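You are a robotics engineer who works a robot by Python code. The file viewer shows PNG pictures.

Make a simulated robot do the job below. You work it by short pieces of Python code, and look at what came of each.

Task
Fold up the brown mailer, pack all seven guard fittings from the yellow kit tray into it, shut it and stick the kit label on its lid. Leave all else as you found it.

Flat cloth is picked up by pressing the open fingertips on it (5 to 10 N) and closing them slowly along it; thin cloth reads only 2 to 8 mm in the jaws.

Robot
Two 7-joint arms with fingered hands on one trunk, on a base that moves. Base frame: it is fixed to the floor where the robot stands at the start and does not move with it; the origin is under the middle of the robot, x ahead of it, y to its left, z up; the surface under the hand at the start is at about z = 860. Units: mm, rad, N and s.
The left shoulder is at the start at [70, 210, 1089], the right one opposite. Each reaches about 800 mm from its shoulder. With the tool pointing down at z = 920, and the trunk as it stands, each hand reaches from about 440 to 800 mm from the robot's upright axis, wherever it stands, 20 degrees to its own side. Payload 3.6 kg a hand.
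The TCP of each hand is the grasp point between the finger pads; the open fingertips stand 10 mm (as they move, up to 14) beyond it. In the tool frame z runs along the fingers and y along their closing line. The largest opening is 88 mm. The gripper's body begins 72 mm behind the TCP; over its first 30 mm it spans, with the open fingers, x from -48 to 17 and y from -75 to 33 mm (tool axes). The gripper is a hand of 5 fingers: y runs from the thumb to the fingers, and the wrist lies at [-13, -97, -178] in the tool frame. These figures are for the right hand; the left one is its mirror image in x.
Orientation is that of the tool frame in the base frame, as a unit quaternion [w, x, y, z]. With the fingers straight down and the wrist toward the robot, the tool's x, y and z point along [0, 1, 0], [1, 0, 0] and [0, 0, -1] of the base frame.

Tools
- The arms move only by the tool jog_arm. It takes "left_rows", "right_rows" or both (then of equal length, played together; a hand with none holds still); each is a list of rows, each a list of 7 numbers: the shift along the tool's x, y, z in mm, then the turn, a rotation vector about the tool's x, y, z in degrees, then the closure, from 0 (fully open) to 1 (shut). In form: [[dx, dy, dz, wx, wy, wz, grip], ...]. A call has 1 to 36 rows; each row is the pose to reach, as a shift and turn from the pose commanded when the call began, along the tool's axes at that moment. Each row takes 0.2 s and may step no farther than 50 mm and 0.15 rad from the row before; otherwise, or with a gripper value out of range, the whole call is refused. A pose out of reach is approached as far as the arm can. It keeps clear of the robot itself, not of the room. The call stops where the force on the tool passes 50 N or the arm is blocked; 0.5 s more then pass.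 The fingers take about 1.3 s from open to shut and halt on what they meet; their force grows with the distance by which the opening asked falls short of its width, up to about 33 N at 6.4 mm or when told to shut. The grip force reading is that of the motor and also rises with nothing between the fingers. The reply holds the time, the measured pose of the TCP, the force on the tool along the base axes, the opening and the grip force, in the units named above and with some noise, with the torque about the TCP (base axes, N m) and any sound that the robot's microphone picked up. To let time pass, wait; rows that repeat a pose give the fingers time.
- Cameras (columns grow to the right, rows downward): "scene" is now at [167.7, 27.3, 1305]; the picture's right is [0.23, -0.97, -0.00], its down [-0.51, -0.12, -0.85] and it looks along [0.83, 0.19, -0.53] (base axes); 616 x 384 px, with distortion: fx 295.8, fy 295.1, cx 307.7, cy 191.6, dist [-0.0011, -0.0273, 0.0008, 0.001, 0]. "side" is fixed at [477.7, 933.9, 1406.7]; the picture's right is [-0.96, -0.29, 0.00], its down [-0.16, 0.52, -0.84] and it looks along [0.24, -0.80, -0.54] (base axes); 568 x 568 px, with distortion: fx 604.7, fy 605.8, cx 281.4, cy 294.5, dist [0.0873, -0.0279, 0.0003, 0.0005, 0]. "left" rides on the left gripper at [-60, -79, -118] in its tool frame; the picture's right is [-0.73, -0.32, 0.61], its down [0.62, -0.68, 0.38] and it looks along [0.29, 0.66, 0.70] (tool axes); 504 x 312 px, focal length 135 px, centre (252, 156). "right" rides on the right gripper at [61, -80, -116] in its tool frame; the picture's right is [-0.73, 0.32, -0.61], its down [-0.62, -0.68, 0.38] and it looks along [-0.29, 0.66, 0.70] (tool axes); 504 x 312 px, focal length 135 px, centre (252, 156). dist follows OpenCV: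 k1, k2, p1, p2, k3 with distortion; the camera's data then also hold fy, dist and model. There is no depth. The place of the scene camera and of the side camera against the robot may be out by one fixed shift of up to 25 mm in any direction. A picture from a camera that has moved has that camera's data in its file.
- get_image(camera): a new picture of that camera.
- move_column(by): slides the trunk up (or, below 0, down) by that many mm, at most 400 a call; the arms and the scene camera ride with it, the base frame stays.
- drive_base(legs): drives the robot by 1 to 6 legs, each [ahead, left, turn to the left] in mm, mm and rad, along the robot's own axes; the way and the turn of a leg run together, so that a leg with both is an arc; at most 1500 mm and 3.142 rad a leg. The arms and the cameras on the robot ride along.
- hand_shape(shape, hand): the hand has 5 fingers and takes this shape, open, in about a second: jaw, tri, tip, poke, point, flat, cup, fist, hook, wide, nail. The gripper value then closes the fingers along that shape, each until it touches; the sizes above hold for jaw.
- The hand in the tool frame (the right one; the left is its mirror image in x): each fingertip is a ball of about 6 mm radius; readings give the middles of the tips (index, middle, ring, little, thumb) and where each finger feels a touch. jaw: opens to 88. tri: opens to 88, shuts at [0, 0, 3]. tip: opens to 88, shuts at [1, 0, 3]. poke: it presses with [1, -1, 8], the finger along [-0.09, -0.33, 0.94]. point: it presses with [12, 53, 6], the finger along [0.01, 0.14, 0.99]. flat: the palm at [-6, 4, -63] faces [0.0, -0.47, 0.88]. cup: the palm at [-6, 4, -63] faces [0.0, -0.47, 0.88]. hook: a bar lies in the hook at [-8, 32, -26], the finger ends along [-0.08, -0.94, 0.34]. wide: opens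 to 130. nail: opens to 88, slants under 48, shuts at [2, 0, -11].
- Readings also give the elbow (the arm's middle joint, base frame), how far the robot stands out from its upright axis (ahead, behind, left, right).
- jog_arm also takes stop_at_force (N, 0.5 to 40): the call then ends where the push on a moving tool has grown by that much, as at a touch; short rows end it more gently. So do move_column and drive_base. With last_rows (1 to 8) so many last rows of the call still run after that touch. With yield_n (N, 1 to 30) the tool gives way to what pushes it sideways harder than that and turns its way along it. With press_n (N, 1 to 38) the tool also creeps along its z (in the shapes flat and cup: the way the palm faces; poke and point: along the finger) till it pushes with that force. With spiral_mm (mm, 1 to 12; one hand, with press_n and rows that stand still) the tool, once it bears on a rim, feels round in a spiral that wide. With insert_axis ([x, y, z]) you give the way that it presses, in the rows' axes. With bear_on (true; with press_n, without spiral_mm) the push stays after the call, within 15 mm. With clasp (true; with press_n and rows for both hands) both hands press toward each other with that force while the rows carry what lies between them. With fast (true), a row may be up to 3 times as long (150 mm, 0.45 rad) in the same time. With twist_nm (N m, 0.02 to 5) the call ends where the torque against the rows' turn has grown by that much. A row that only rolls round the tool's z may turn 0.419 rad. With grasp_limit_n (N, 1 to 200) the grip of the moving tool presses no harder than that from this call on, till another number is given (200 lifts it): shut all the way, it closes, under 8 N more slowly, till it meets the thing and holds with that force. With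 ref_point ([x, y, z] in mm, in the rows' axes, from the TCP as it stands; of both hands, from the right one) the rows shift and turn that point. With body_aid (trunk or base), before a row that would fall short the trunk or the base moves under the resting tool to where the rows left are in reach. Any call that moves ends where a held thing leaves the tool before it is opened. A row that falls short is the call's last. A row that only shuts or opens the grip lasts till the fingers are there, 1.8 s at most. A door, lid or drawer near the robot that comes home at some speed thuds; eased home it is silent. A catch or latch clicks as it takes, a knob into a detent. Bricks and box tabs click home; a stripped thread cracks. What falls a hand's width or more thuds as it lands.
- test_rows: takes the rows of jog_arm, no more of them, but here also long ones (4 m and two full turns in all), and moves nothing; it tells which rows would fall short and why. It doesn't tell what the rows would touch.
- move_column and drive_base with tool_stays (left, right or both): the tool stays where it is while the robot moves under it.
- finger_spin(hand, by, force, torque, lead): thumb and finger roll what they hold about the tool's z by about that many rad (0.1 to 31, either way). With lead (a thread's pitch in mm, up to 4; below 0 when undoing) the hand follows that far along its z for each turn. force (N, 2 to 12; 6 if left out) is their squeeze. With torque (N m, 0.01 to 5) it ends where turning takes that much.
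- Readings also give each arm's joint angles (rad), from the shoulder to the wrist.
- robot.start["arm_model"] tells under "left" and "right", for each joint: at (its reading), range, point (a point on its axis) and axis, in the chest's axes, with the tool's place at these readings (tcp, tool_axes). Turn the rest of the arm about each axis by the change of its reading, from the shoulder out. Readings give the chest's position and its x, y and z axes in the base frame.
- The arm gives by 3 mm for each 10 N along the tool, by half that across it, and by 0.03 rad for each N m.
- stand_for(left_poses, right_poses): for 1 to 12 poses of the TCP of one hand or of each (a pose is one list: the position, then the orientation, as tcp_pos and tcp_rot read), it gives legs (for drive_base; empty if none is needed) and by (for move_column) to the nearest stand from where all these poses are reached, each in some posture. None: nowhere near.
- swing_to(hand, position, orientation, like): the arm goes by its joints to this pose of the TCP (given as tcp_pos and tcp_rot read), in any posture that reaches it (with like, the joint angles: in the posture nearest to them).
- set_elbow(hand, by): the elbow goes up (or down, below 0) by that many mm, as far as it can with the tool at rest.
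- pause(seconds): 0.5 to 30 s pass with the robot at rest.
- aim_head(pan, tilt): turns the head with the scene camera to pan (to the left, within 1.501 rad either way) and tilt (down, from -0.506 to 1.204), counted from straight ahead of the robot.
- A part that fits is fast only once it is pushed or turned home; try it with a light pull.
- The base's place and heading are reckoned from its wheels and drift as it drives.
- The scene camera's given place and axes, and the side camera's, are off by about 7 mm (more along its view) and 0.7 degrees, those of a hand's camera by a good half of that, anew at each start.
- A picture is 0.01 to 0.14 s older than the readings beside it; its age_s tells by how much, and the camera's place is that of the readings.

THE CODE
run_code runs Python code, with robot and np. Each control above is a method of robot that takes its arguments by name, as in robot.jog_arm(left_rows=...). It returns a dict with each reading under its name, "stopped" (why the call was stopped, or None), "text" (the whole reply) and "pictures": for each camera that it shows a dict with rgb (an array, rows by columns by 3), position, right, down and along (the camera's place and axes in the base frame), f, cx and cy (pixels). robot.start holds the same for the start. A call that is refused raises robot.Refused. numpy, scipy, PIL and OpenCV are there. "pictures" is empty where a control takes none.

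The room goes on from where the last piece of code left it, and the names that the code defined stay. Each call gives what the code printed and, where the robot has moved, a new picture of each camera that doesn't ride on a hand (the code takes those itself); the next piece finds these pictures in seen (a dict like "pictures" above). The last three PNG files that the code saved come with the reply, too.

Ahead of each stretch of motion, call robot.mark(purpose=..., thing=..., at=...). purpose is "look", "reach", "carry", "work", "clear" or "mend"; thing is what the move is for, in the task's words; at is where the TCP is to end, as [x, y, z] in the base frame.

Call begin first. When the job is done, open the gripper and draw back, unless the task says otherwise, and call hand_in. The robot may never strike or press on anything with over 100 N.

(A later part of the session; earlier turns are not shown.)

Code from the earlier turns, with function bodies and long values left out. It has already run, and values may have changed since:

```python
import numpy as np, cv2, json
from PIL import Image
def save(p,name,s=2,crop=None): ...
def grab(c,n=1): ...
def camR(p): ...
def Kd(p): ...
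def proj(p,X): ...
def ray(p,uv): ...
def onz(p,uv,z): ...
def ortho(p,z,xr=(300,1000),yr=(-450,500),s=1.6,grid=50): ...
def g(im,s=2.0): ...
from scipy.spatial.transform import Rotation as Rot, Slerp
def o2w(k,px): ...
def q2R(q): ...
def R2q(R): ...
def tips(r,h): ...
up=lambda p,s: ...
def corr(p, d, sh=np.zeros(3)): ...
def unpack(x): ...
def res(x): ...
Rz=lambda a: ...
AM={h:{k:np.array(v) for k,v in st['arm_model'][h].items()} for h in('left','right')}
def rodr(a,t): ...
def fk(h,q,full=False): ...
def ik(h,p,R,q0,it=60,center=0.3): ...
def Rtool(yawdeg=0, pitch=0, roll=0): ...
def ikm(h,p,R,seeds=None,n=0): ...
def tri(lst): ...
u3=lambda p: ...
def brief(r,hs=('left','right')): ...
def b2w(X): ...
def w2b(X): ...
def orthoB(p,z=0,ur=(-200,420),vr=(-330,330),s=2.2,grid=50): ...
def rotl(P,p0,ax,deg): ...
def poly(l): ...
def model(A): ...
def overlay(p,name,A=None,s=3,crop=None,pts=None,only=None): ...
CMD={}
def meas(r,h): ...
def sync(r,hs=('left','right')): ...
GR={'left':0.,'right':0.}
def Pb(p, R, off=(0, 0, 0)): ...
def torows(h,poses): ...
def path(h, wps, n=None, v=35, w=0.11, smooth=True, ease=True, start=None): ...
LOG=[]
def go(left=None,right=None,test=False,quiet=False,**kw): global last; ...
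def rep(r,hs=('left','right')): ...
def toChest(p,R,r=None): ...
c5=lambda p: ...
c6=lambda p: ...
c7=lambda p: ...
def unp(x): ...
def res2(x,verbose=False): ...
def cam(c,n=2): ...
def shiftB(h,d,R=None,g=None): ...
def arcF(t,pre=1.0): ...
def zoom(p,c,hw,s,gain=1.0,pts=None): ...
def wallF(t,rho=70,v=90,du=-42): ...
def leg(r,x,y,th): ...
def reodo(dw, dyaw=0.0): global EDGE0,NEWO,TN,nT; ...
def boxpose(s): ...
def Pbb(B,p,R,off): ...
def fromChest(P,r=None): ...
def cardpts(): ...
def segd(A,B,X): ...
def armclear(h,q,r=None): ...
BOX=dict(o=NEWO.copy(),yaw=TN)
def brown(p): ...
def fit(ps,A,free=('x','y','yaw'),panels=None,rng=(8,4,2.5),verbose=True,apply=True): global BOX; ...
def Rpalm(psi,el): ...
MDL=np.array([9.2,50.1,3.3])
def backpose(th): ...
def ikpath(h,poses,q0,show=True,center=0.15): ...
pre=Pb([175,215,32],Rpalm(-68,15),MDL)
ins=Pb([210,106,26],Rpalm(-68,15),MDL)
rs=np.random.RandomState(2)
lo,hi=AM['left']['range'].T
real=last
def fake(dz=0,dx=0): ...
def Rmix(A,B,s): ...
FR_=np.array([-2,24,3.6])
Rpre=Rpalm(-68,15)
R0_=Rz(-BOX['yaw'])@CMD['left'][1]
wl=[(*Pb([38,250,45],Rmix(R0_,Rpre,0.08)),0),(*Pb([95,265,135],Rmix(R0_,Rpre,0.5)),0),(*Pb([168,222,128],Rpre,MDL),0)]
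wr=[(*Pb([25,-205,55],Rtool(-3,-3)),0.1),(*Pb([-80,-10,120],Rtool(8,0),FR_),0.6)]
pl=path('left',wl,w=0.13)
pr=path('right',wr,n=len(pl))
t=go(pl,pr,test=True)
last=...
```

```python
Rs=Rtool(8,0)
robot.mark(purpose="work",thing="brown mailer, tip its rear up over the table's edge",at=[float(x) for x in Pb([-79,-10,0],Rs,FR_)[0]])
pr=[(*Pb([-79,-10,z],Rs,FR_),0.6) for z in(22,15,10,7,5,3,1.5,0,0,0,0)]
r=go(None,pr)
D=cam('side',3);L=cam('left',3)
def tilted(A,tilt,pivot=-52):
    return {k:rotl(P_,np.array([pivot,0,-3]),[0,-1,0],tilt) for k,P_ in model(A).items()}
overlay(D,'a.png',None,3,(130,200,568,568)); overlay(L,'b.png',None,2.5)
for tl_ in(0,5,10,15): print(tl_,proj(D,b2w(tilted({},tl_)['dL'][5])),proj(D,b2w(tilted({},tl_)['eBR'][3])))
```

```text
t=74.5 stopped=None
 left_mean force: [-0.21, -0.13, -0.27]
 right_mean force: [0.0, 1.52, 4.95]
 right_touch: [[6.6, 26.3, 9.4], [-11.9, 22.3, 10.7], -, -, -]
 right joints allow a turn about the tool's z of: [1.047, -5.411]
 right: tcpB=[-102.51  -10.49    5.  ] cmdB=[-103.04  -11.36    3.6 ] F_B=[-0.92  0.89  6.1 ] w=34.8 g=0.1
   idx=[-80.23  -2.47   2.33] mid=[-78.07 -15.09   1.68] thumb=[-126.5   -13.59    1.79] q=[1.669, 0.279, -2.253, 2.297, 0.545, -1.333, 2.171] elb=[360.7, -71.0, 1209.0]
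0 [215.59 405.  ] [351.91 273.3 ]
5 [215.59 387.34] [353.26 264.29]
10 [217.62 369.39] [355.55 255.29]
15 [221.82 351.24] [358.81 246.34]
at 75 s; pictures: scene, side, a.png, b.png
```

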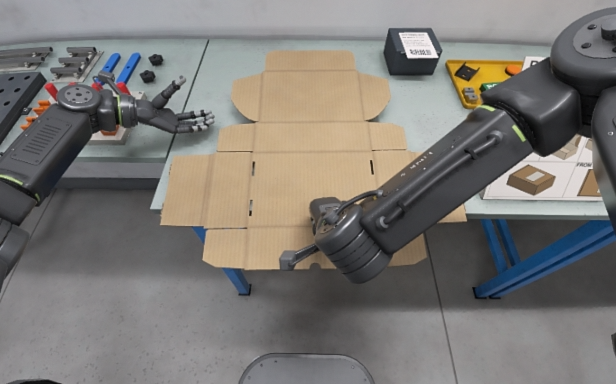

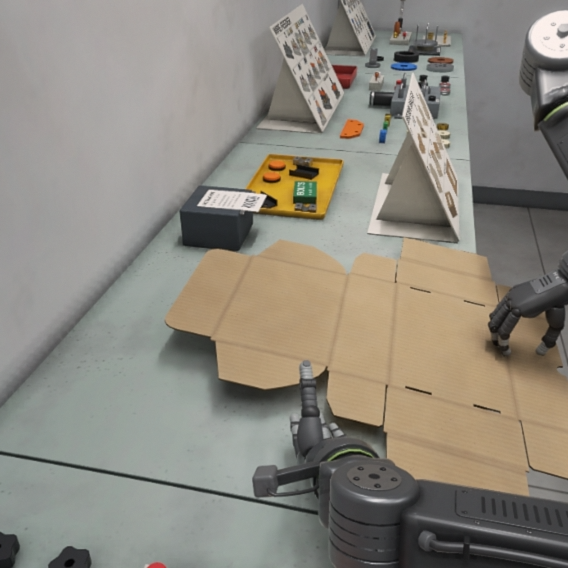

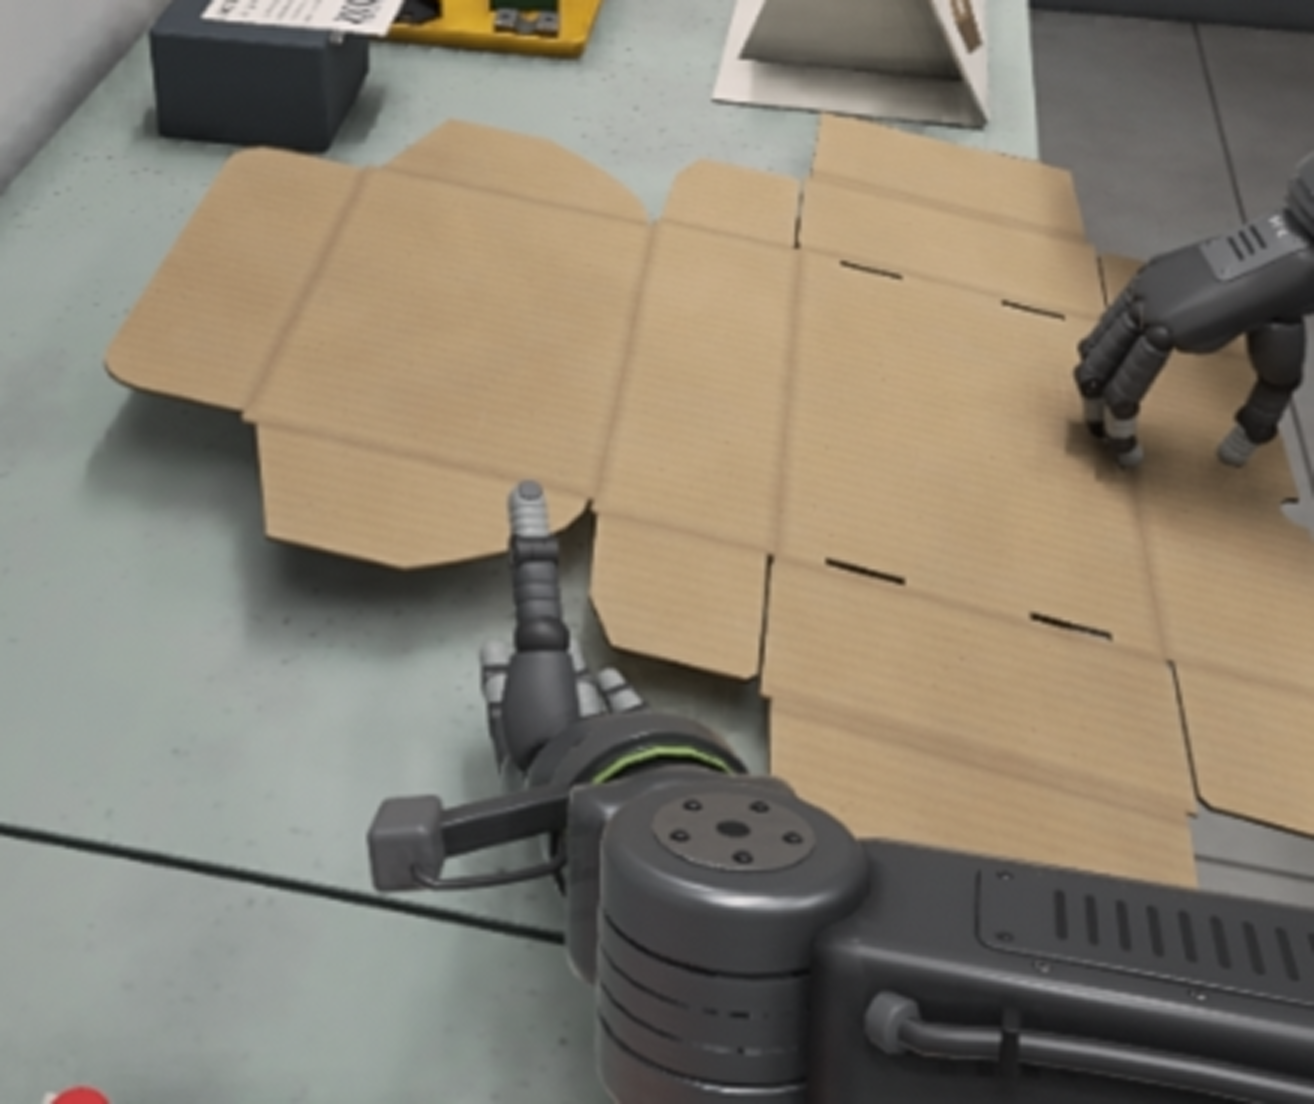

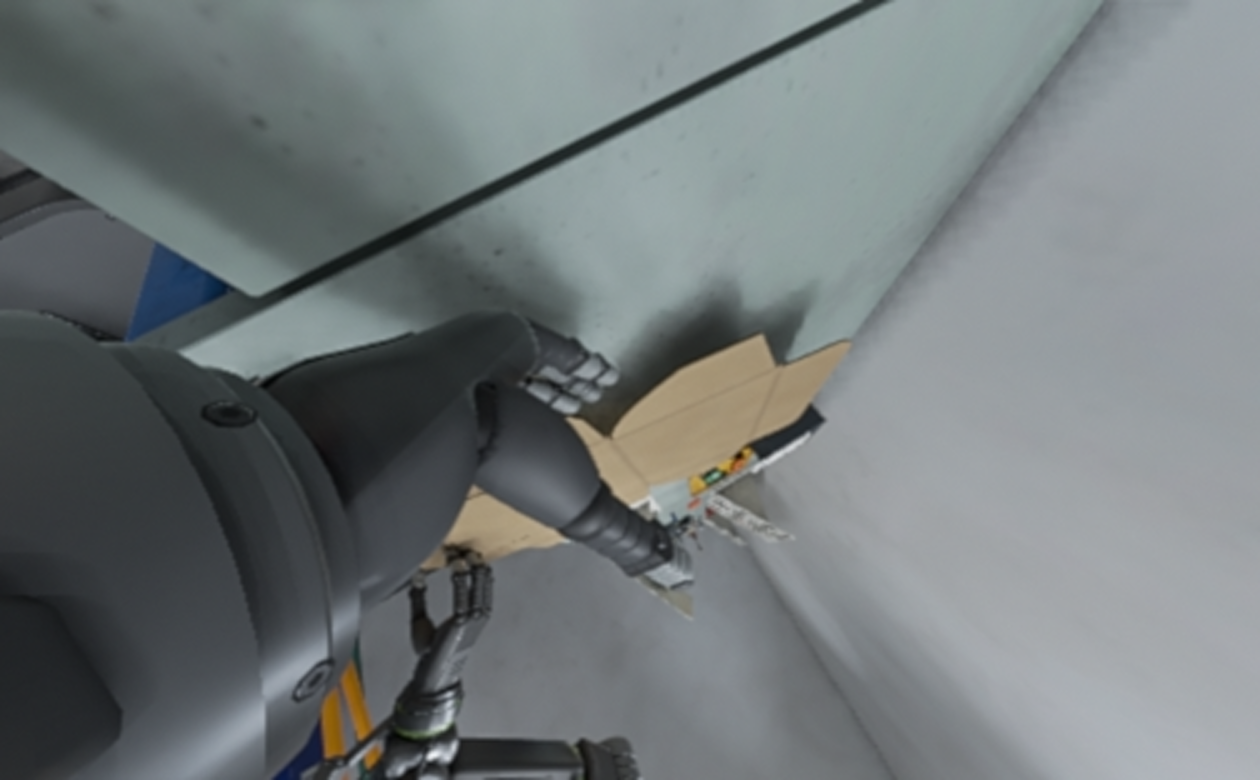

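```python
wl=[(*Pb([184,200,22],Rpre,MDL),0),(*Pb([216,106,21],Rpre,MDL),0)]
robot.mark(purpose="reach",thing="brown mailer, fingers under the lid",at=[float(x) for x in wl[-1][0]])
pl=path('left',wl,v=18)
pr=[(*Pb([-79,-10,z],Rs,FR_),0.6) for z in(-1,-1.8)]
t=go(pl,pr,test=True)
if 'short' not in t['text']:
    r=go(pl,pr)
    D=cam('side',3);L=cam('left',3)
    overlay(D,'a.png',None,3,(130,200,568,568)); overlay(L,'b.png',None,2.5)
```

```text
every row is in reach
left fingertips at the last pose, as now bent (base frame): [[661.0, 337.0, 884.0], [650.0, 330.0, 883.0], [636.0, 326.0, 883.0], [617.0, 334.0, 880.0], [644.0, 359.0, 979.0]]
right fingertips at the last pose, as now bent (base frame): [[363.0, 194.0, 862.0], [366.0, 180.0, 862.0], [370.0, 167.0, 865.0], [375.0, 155.0, 875.0], [318.0, 178.0, 862.0]]
t=77.6 stopped=None
 right_touch: [[8.0, 23.5, 10.3], [-10.7, 21.7, 9.9], -, -, -]
 left joints allow a turn about the tool's z of: [1.92, -0.175]
 right joints allow a turn about the tool's z of: [1.047, -5.236]
 left: tcpB=[218.38 124.03  67.9 ] cmdB=[218.48 124.42  68.54] F_B=[-0.62  0.86  0.7 ] w=81.7 g=0.1
   idx=[228.6  112.22  21.06] mid=[216.8  105.68  19.78] thumb=[213.7  135.76 116.28] q=[0.904, 0.461, -0.819, 0.81, 2.082, -0.97, 1.656] elb=[258.3, 522.3, 1038.8]
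 right: tcpB=[-102.89  -11.36    3.6 ] cmdB=[-103.04  -11.36    1.8 ] F_B=[ 0.46 -1.55  5.7 ] w=34.9 g=0.0
   idx=[-80.59  -3.37   0.97] mid=[-78.45 -18.12   0.86] thumb=[-126.88  -14.44    0.33] q=[1.656, 0.271, -2.258, 2.292, 0.531, -1.346, 2.176] elb=[361.7, -68.9, 1203.9]
at 78 s; pictures: scene, side, a.png, b.png
```

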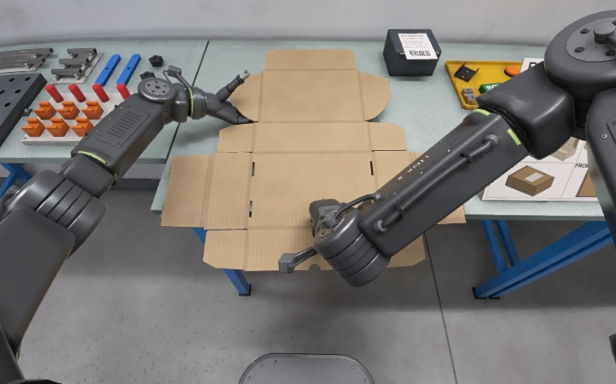

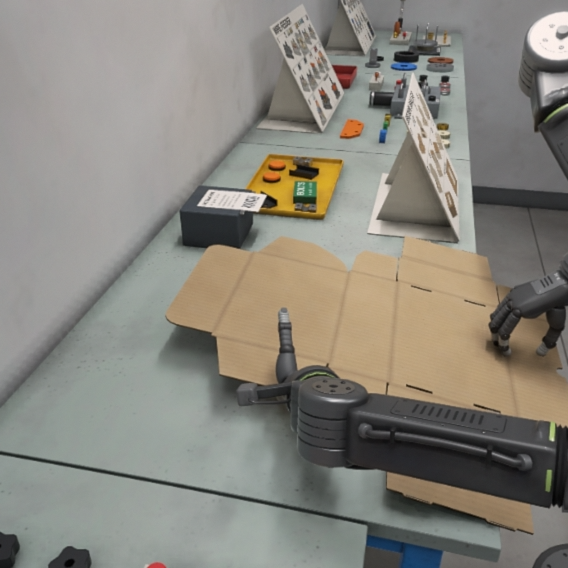

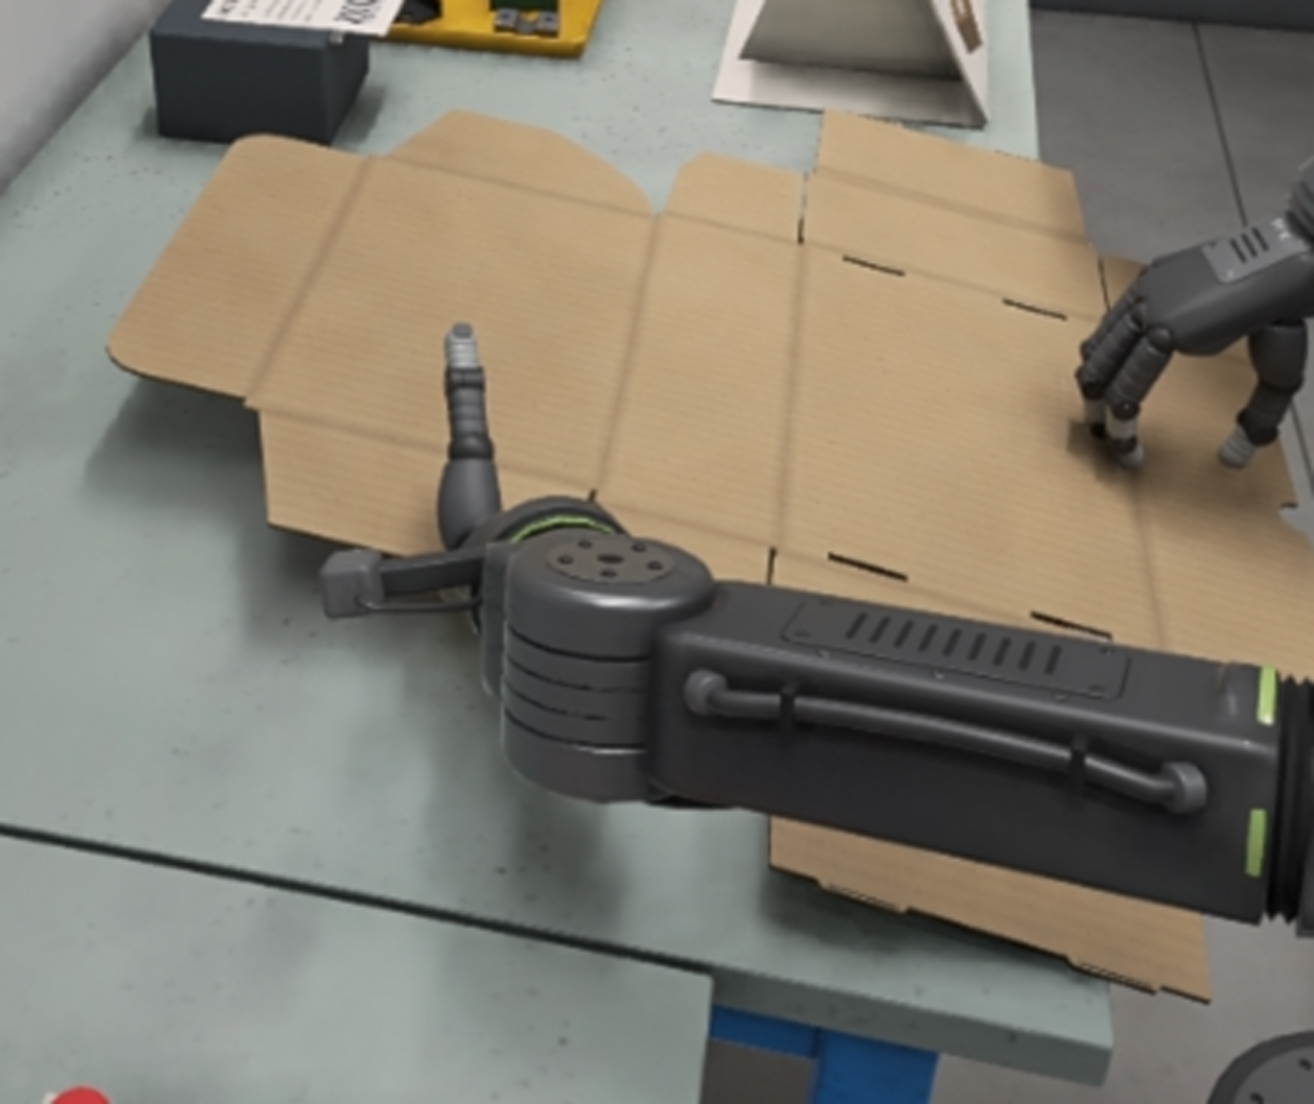

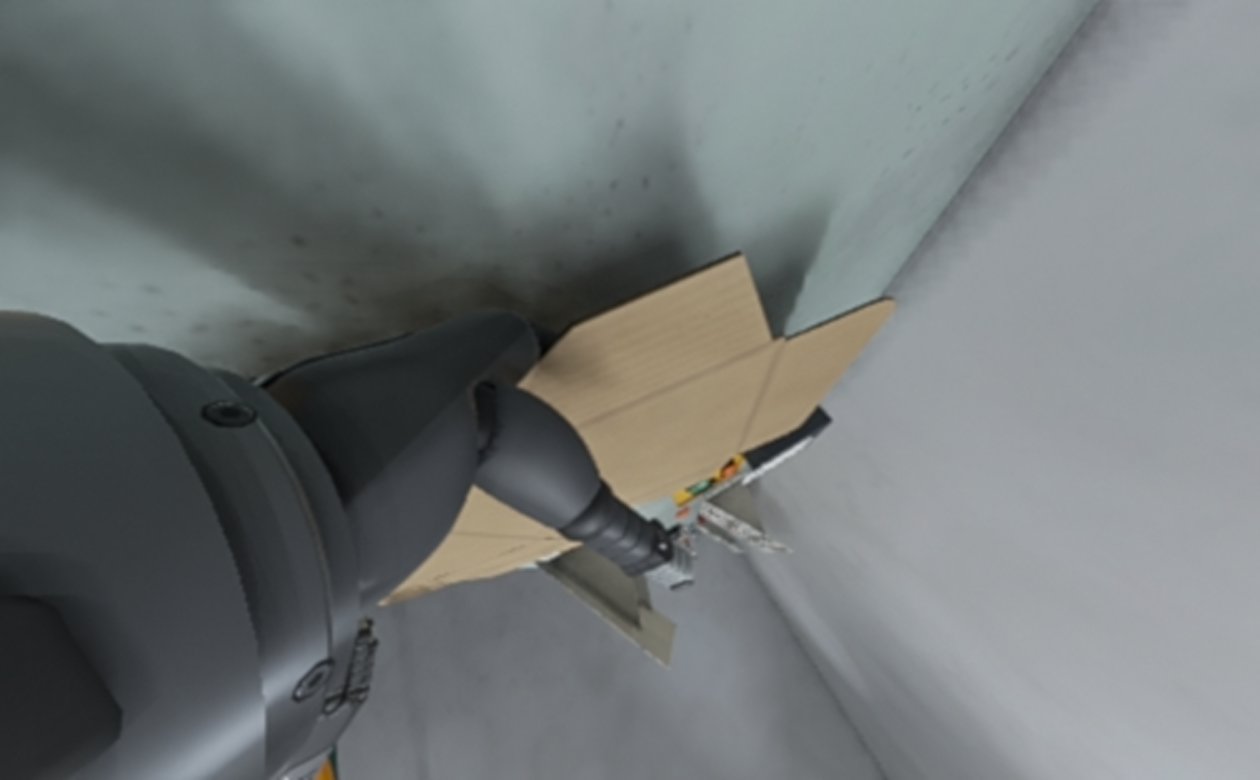

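```python
Rhold=Rtool(15,0)
wr=[(*Pb([-72,-8,17],Rs,FR_),0.6),(*Pb([-20,8,28],Rhold,FR_),0.6),(*Pb([14,15,20],Rhold,FR_),0.6),(*Pb([16,15,9],Rhold,FR_),0.6)]
robot.mark(purpose="work",thing="brown mailer, hold the base down",at=[float(x) for x in wr[-1][0]])
r=go(None,path('right',wr,v=16))
r=go(None,[(*CMD['right'],0.6)]*4,press_n=15,bear_on=True); rep(r,['left'])
D=cam('side',3);S_=cam('scene',3)
A=fit([D,S_],dict(B=12),('x','y','yaw','B','lid'))
overlay(D,'a.png',A,3,(130,200,568,568))
```

```text
t=80.7 stopped=None
 left_touch: [-, -, -, [38.5, 26.7, -43.6], -]
 right_touch: [[6.9, 24.0, 10.1], [-11.1, 21.0, 8.9], -, -, -]
 right joints allow a turn about the tool's z of: [2.094, -2.793]
 right: tcpB=[-6.33 12.34 15.6 ] cmdB=[-7.7  10.72 12.6 ] F_B=[-1.2 -1.   5.1] w=35.3 g=0.1
   idx=[14.81 23.04 13.04] mid=[18.77  8.68 12.88] thumb=[-29.74   6.32  12.28] q=[1.74, 0.267, -2.236, 1.991, 0.656, -0.99, 1.881] elb=[355.6, -66.8, 1231.7]
t=81.8 stopped=None
 left_mean force: [0.16, 0.69, -3.63]
 left_touch: [-, -, -, [39.3, 26.2, -44.0], -]
 right_mean force: [-0.27, -1.25, 8.76]
 right_still pressing with: 15
 right_touch: [[7.4, 24.4, 10.3], [-9.5, 21.0, 9.6], -, -, -]
 right joints allow a turn about the tool's z of: [2.094, -2.793]
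 right: tcpB=[-6.01 11.51 12.3 ] cmdB=[-5.81 11.62  9.03] F_B=[-1.17 -0.7  10.9 ] w=34.7 g=0.1
   idx=[15.15 22.21  9.88] mid=[19.11  7.84  9.76] thumb=[-29.39   5.49   8.81] q=[1.73, 0.267, -2.236, 1.984, 0.644, -0.991, 1.885] elb=[358.8, -67.9, 1228.4]
t=81.8 stopped=None
 left_mean force: [0.16, 0.69, -3.63]
 left_touch: [-, -, -, [39.3, 26.2, -44.0], -]
 right_mean force: [-0.27, -1.25, 8.76]
 right_still pressing with: 15
 right_touch: [[7.4, 24.4, 10.3], [-9.5, 21.0, 9.6], -, -, -]
 right joints allow a turn about the tool's z of: [2.094, -2.793]
 left: tcpB=[218.32 125.54  67.  ] cmdB=[218.48 124.42  68.54] F_B=[-0.97  0.39 -3.9 ] w=81.7 g=0.0
   idx=[228.78 113.67  20.23] mid=[217.02 107.07  18.92] thumb=[213.39 137.36 115.34] q=[0.901, 0.463, -0.817, 0.815, 2.084, -0.969, 1.653] elb=[255.4, 525.1, 1038.0]
fit {'x': -0.5, 'y': -1.4, 'yaw': 0.3, 'B': 19.3, 'lid': -4.9} n [132, 147] mad 0.4
at 82 s; pictures: scene, side, a.png
```

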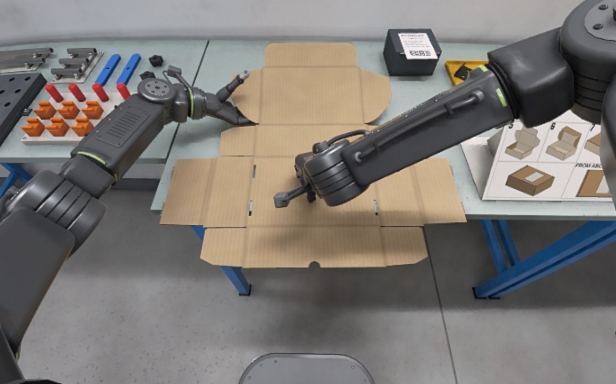

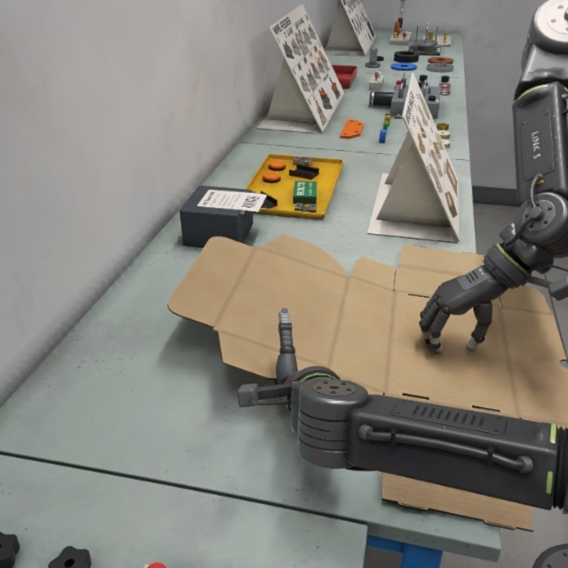

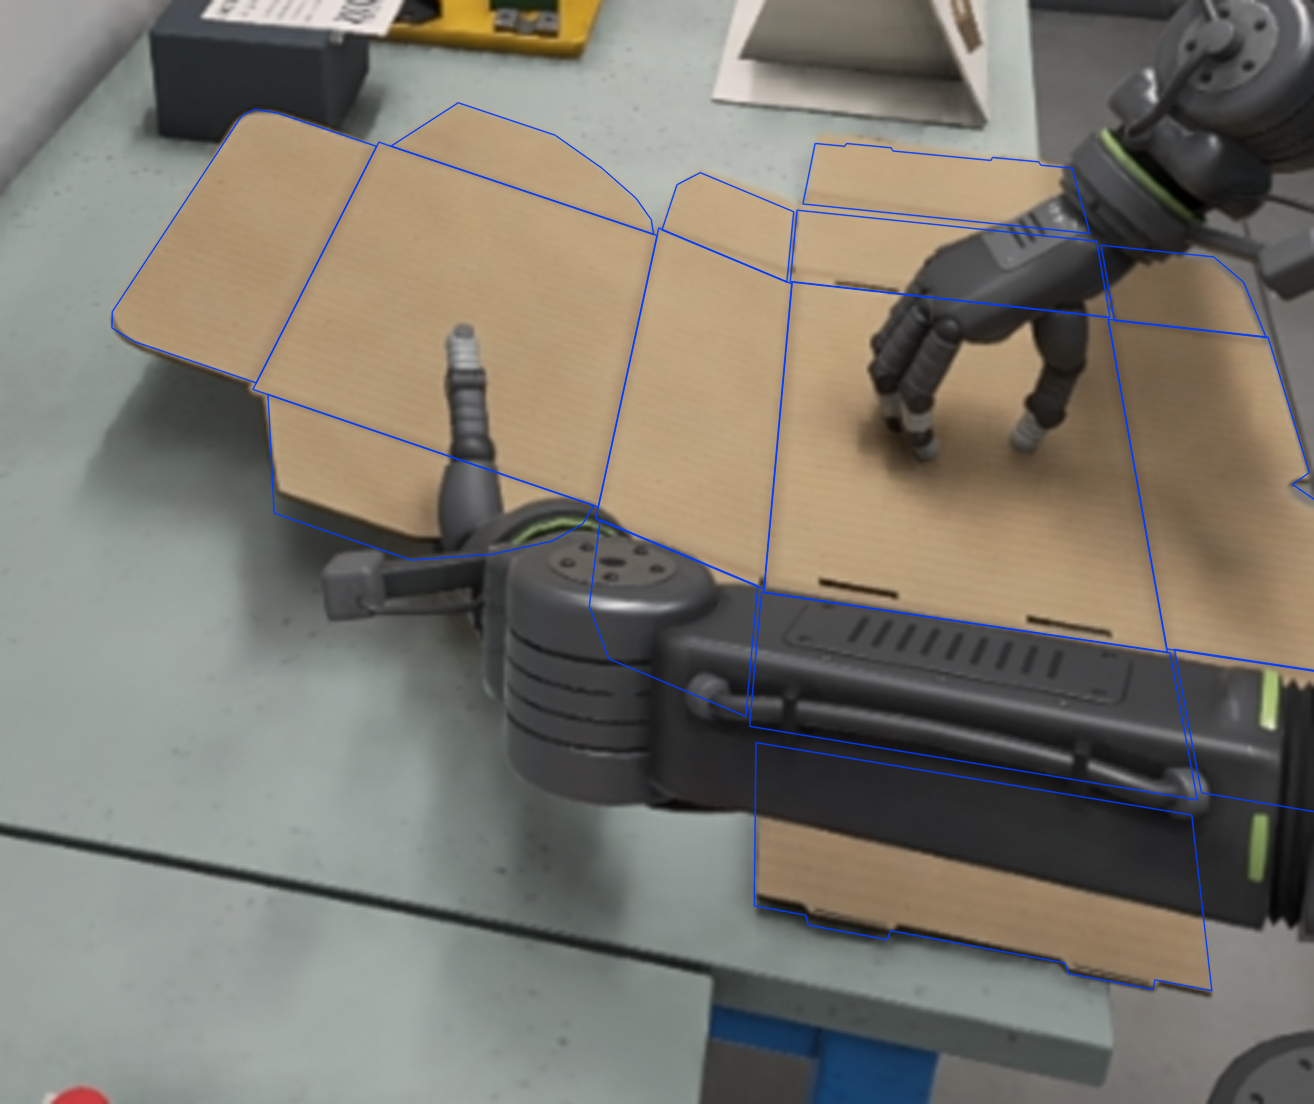

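```python
r=go(None,[(*CMD['right'],0.6)]*4,press_n=26,bear_on=True)
def backpose(th):
    s=np.clip((th-15)/85,0,1); Rp=rodr(np.array([0,-1.,0]),np.radians(th))
    p=Rp@np.array([134-20*s,106-4*min(1,3*s),-9.3])+[82,0,0]
    return Pb(p,Rp@Rpalm(-68-30*s,15+9*min(1,2.5*s)),MDL)
def blend(poses,h,k=4):
    # fade the difference between the commanded pose and the path's first pose out over k rows
    p0,R0=CMD[h]; dp=p0-poses[0][0]; dr=Rot.from_matrix(R0@poses[0][1].T).as_rotvec(); out=[]
    for i,x in enumerate(poses[1:]):
        f=max(0,1-(i+1)/k); out.append((x[0]+dp*f,Rot.from_rotvec(dr*f).as_matrix()@x[1],x[2]))
    return out
pl=blend([(*backpose(t),0) for t in(12,15,19,24,30,36,42,48,54,58,60,60,60)],'left',5)
robot.mark(purpose="work",thing="brown mailer, fold the back wall up",at=[float(x) for x in backpose(110)[0]])
t=go(pl+[(*backpose(t),0) for t in(75,90,105,120)],None,test=True)
if 'short' not in t['text']:
    r=go(pl,None); rep(r,['right'])
    D=cam('side',3);S_=cam('scene',3)
    A=fit([D,S_],dict(B=60),('x','y','yaw','B','lid'))
    overlay(D,'a.png',A,3,(130,100,568,568))
```

```text
t=85.7 stopped=None
 left_mean force: [-0.05, 0.39, -4.49]
 left_touch: [-, -, -, [39.8, 26.1, -42.7], -]
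 right_mean force: [-0.29, -2.43, 23.94]
 right_still pressing with: 26
 right_touch: [[9.3, 25.8, 9.3], [-7.7, 23.3, 10.7], -, -, [3.2, -26.7, 10.1]]
 right joints allow a turn about the tool's z of: [2.094, -1.047]
 right: tcpB=[-6.52 13.5   9.9 ] cmdB=[-6.55 14.03  1.59] F_B=[ 0.27 -3.44 27.7 ] w=35.0 g=0.0
   idx=[16.76 24.42  6.54] mid=[18.74 10.87  7.39] thumb=[-29.98   7.62   6.68] q=[1.721, 0.265, -2.236, 1.97, 0.653, -0.983, 1.873] elb=[359.7, -67.6, 1224.3]
every row is in reach
left fingertips at the last pose, as now bent (base frame): [[459.0, 305.0, 977.0], [467.0, 307.0, 965.0], [474.0, 312.0, 954.0], [474.0, 330.0, 944.0], [377.0, 339.0, 933.0]]
Traceback (most recent call last):
  File "code39", line 17, in <module>
    r=go(pl,None); rep(r,['right'])
  File "code12", line 73, in go
    r=robot.jog_arm(**a,**kw); last=r; LOG.append(r)
Refused: row 4 steps farther than a row can; nothing moved
at 86 s; pictures: scene, side
```

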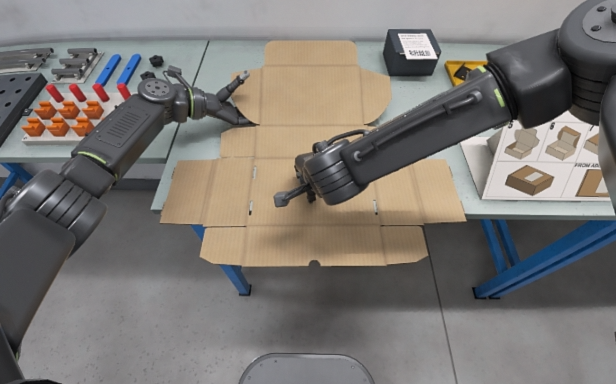

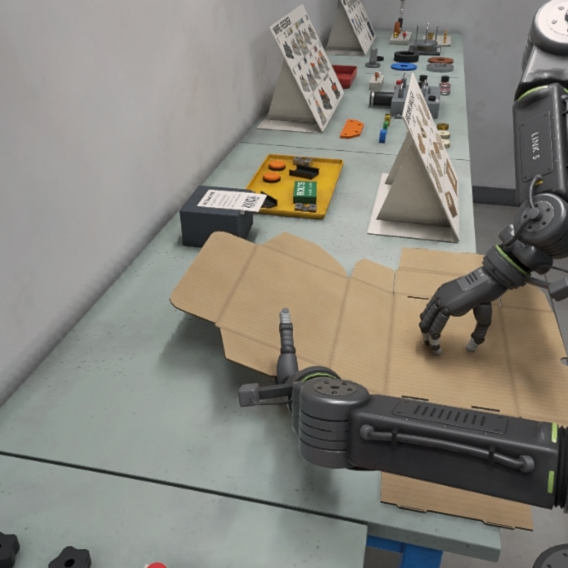

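```python
D=cam('side',3);S_=cam('scene',3)
A=fit([D,S_],dict(B=22,lid=-4),('x','y','yaw','B','lid','dL'))
def fine(h,poses):
    out=[];pv=(*CMD[h],GR[h])
    for x in poses:
        n=int(np.ceil(max(np.linalg.norm(x[0]-pv[0])/48,Rot.from_matrix(pv[1].T@x[1]).magnitude()/0.14,1e-6)))
        for i in range(1,n+1): s=i/n; out.append((pv[0]*(1-s)+x[0]*s,Rmix(pv[1],x[1],s),pv[2]*(1-s)+x[2]*s))
        pv=x
    return out
pl=fine('left',blend([(*backpose(t),0) for t in(12,14,17,20,24,28,32,37,42,47,52,56,59,60,60,60)],'left',7))
r=go(pl,None); rep(r,['right'])
D=cam('side',3);S_=cam('scene',3)
A=fit([D,S_],dict(B=60),('x','y','yaw','B','lid'))
overlay(D,'a.png',A,3,(130,100,568,568))
```

```text
fit {'x': -0.7, 'y': 0.8, 'yaw': -0.3, 'B': 17.9, 'lid': -0.2, 'dL': 10.4} n [122, 152] mad 0.22
t=89.3 stopped=None
 left_mean force: [2.84, -0.45, -0.88]
 left_touch: [-, -, -, [34.9, 36.4, -12.3], -]
 right_mean force: [0.41, -1.34, 26.85]
 right_still pressing with: 26
 right_touch: [[8.0, 23.6, 9.7], [-8.2, 23.2, 10.2], -, -, [3.7, -27.1, 9.6]]
 left joints allow a turn about the tool's z of: [0.873, -0.698]
 left: tcpB=[116.   125.12 130.6 ] cmdB=[116.61 126.24 130.2 ] F_B=[ 2.06 -0.59 -2.1 ] w=86.3 g=0.1
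   idx=[158.52 103.51 115.02] mid=[152.33 100.75 103.39] thumb=[ 75.06 144.9  151.42] q=[0.628, 0.506, -0.468, 1.126, 2.215, -1.14, 0.541] elb=[204.6, 542.0, 991.4]
t=89.3 stopped=None
 left_mean force: [2.84, -0.45, -0.88]
 left_touch: [-, -, -, [34.9, 36.4, -12.3], -]
 right_mean force: [0.41, -1.34, 26.85]
 right_still pressing with: 26
 right_touch: [[8.0, 23.6, 9.7], [-8.2, 23.2, 10.2], -, -, [3.7, -27.1, 9.6]]
 left joints allow a turn about the tool's z of: [0.873, -0.698]
 right: tcpB=[-5.95 13.1   9.6 ] cmdB=[-5.91 13.23  1.59] F_B=[ 0.87 -1.48 26.  ] w=35.8 g=0.0
   idx=[15.09 24.8   5.97] mid=[19.33 10.71  7.02] thumb=[-28.62   6.58   7.85] q=[1.719, 0.265, -2.236, 1.969, 0.654, -0.976, 1.869] elb=[360.4, -64.5, 1225.2]
fit {'x': -0.5, 'y': -0.1, 'yaw': 0.0, 'B': 58.9, 'lid': 3.5} n [98, 131] mad 0.37
at 89 s; pictures: scene, side, a.png
```

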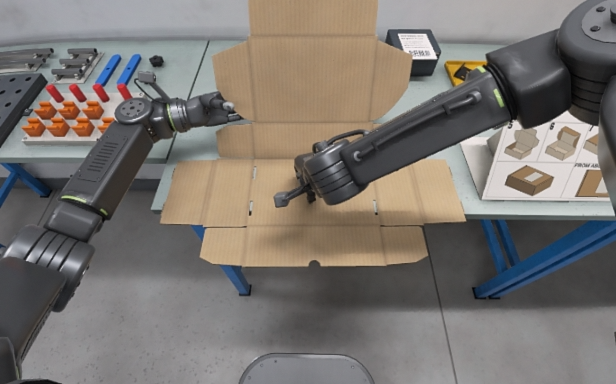

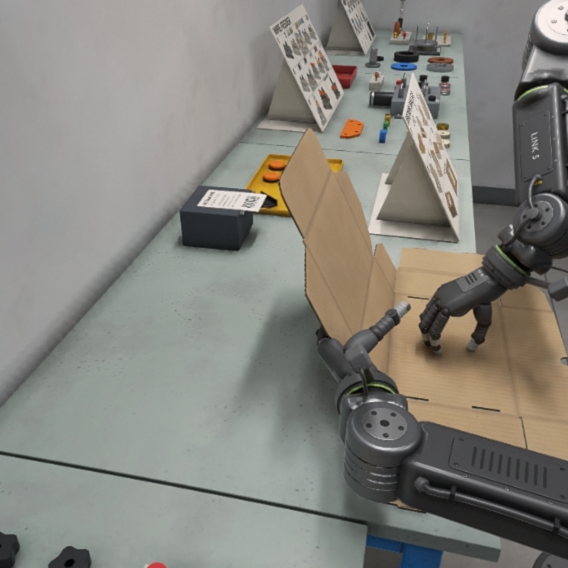

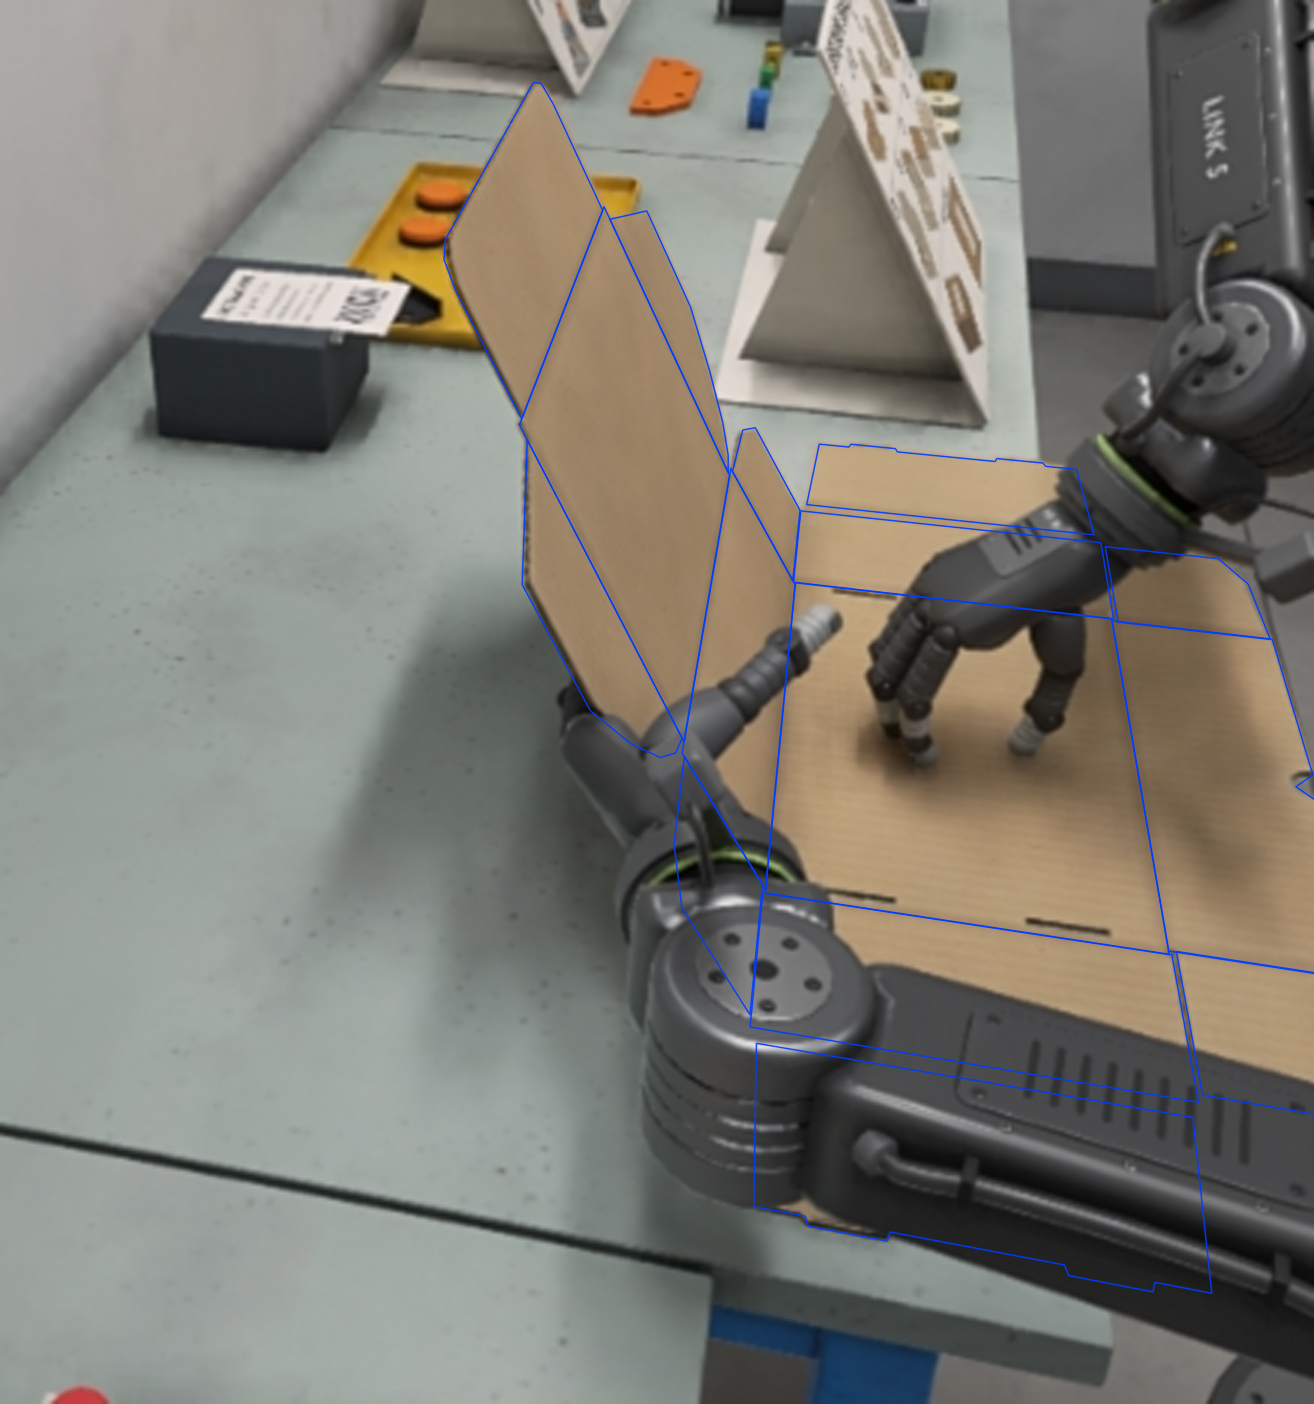

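```python
pl=fine('left',blend([(*backpose(t),0) for t in(60,63,68,74,80,86,92,98,103,106,108,108,108)],'left',3))
r=go(pl,None)
D=cam('side',2);S_=cam('scene',2)
A=fit([D,S_],dict(B=107,lid=3),('x','y','yaw','B','lid'))
a=overlay(D,None,A,2,(200,50,568,568))
pl=fine('left',[(*backpose(t),0) for t in(106,102,97,92,87,84,82,82)])
r=go(pl,None)
D=cam('side',2);S_=cam('scene',2)
A=fit([D,S_],dict(B=90,lid=0),('x','y','yaw','B','lid'),rng=(20,10,5,2.5))
b=overlay(D,None,A,2,(200,50,568,568)); Image.fromarray(np.hstack([a,b])).save('a.png')
```

```text
t=92.2 stopped=None
 left_mean force: [2.16, 0.27, 1.22]
 left_touch: [-, -, -, [34.5, 33.6, -11.1], -]
 right_mean force: [1.51, -1.41, 26.29]
 right_still pressing with: 26
 right_touch: [-, [-7.2, 22.5, 9.6], -, -, [2.7, -26.7, 9.3]]
 left joints allow a turn about the tool's z of: [0.873, -2.269]
 left: tcpB=[  9.27 122.58 109.2 ] cmdB=[  9.54 123.88 109.33] F_B=[ 1.79 -0.16  0.6 ] w=86.3 g=0.0
   idx=[ 51.39 100.27 124.89] mid=[ 55.91 100.89 112.22] thumb=[-35.43 141.77  97.63] q=[0.253, 0.621, -0.278, 1.656, 2.073, -1.012, -0.127] elb=[110.7, 568.4, 960.7]
fit {'x': 0.8, 'y': 0.0, 'yaw': 0.1, 'B': 106.8, 'lid': 6.3} n [142, 123] mad 0.4
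t=95.3 stopped=None
 left_touch: [-, -, -, [34.6, 32.8, -11.2], -]
 right_still pressing with: 26
 right_touch: [[7.8, 23.5, 9.2], [-6.9, 22.1, 9.7], -, -, [3.4, -27.7, 10.2]]
 left joints allow a turn about the tool's z of: [0.873, -1.396]
 left: tcpB=[ 66.42 124.75 130.8 ] cmdB=[ 65.04 125.12 131.75] F_B=[2.06 0.51 0.3 ] w=86.3 g=0.0
   idx=[111.45 102.68 128.96] mid=[109.97 101.79 115.61] thumb=[ 20.91 144.26 137.79] q=[0.487, 0.581, -0.393, 1.396, 2.131, -1.096, 0.283] elb=[165.7, 558.4, 979.6]
fit {'x': -1.0, 'y': 0.2, 'yaw': -0.2, 'B': 83.9, 'lid': 0.1} n [112, 133] mad 0.5
at 95 s; pictures: scene, side, a.png
```

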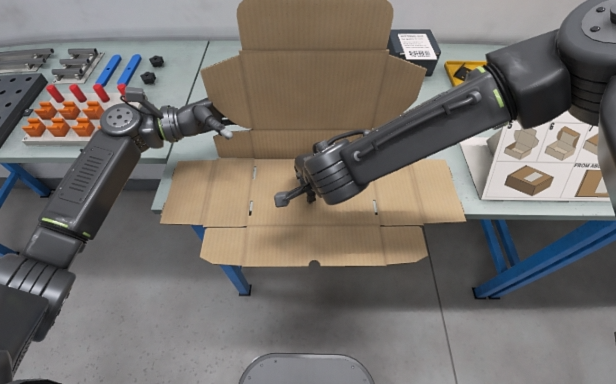

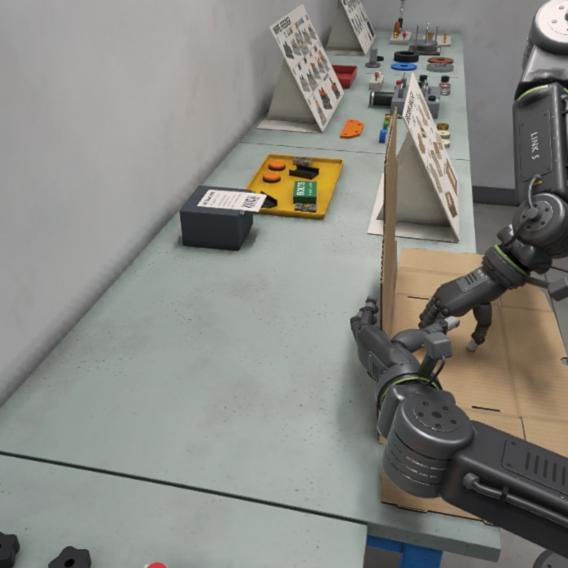

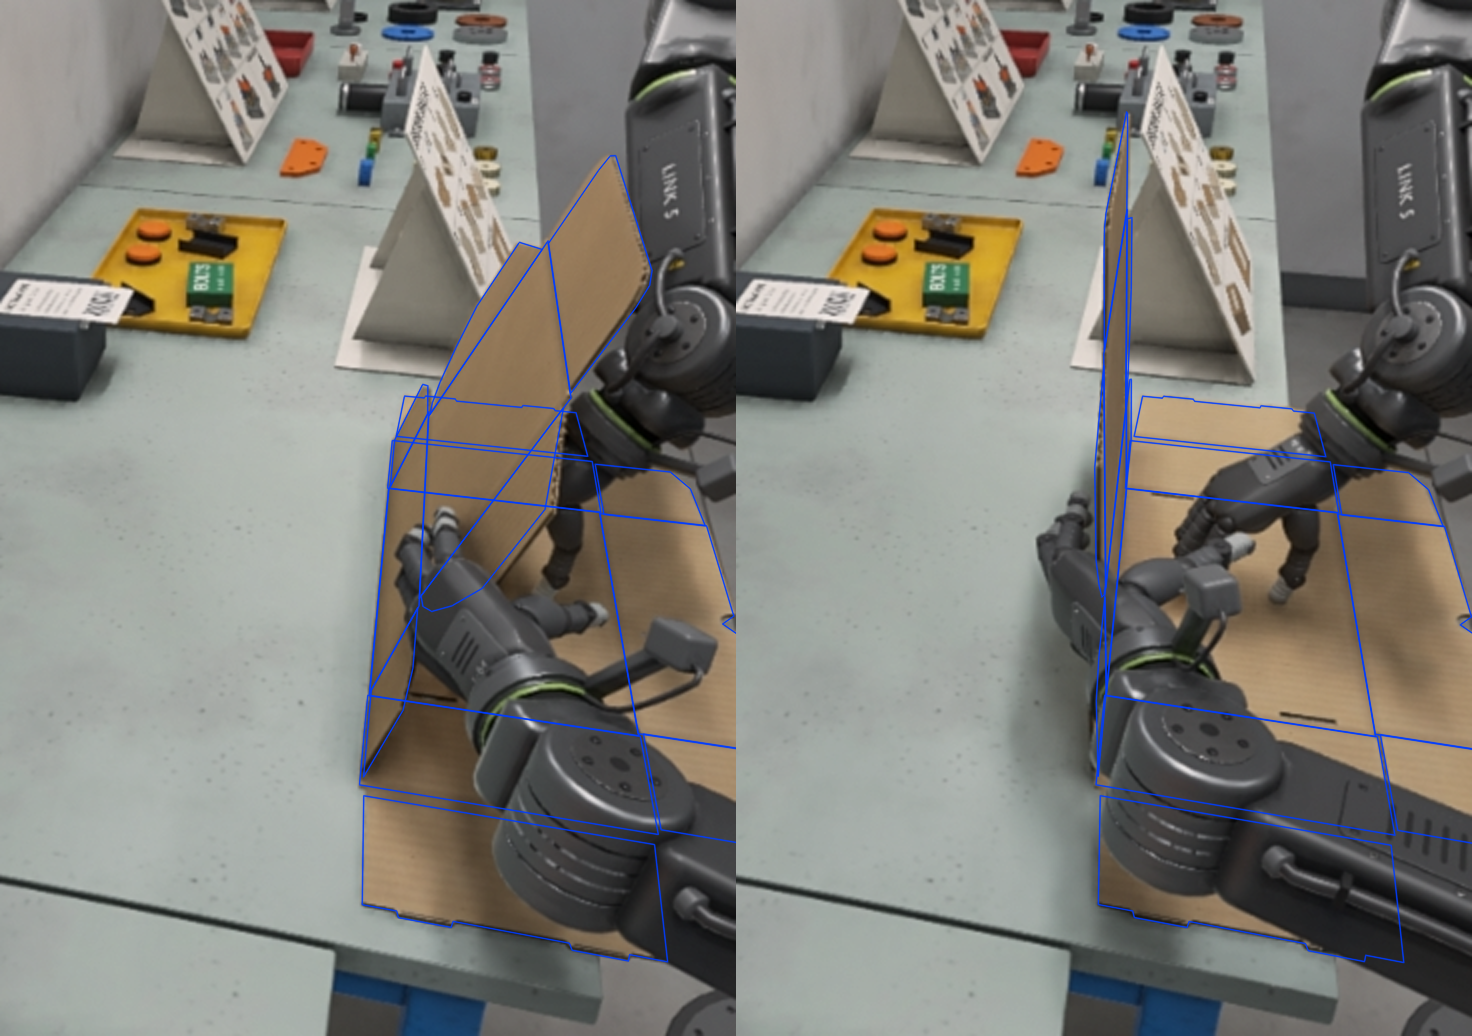

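```python
r=robot.pause(seconds=1.5); print(r['left_mean force'],r['left_torque'],r.get('left_touch'))
for x in LOG[-3:]: print(x['time_s'],x.get('left_mean force'),x['left_torque'])
print([x.get('left_mean force') for x in LOG if x.get('left_mean force') is not None])
```

```text
[1.19, 0.26, -0.07] [0.01, -0.06, 0.01] [None, None, None, [34.1, 34.1, -11.3], None]
89.3 [2.84, -0.45, -0.88] [-0.03, -0.12, -0.02]
92.2 [2.16, 0.27, 1.22] [0.01, -0.06, 0.03]
95.3 None [0.03, -0.07, -0.02]
[[-0.04, -0.29, -0.05], [-0.18, -0.1, 1.53], [-0.74, -0.26, 2.46], [-4.96, 0.02, 4.36], [-0.21, -0.13, -0.27], [0.16, 0.69, -3.63], [-0.05, 0.39, -4.49], [2.84, -0.45, -0.88], [2.16, 0.27, 1.22]]
at 97 s; pictures: scene, side
```

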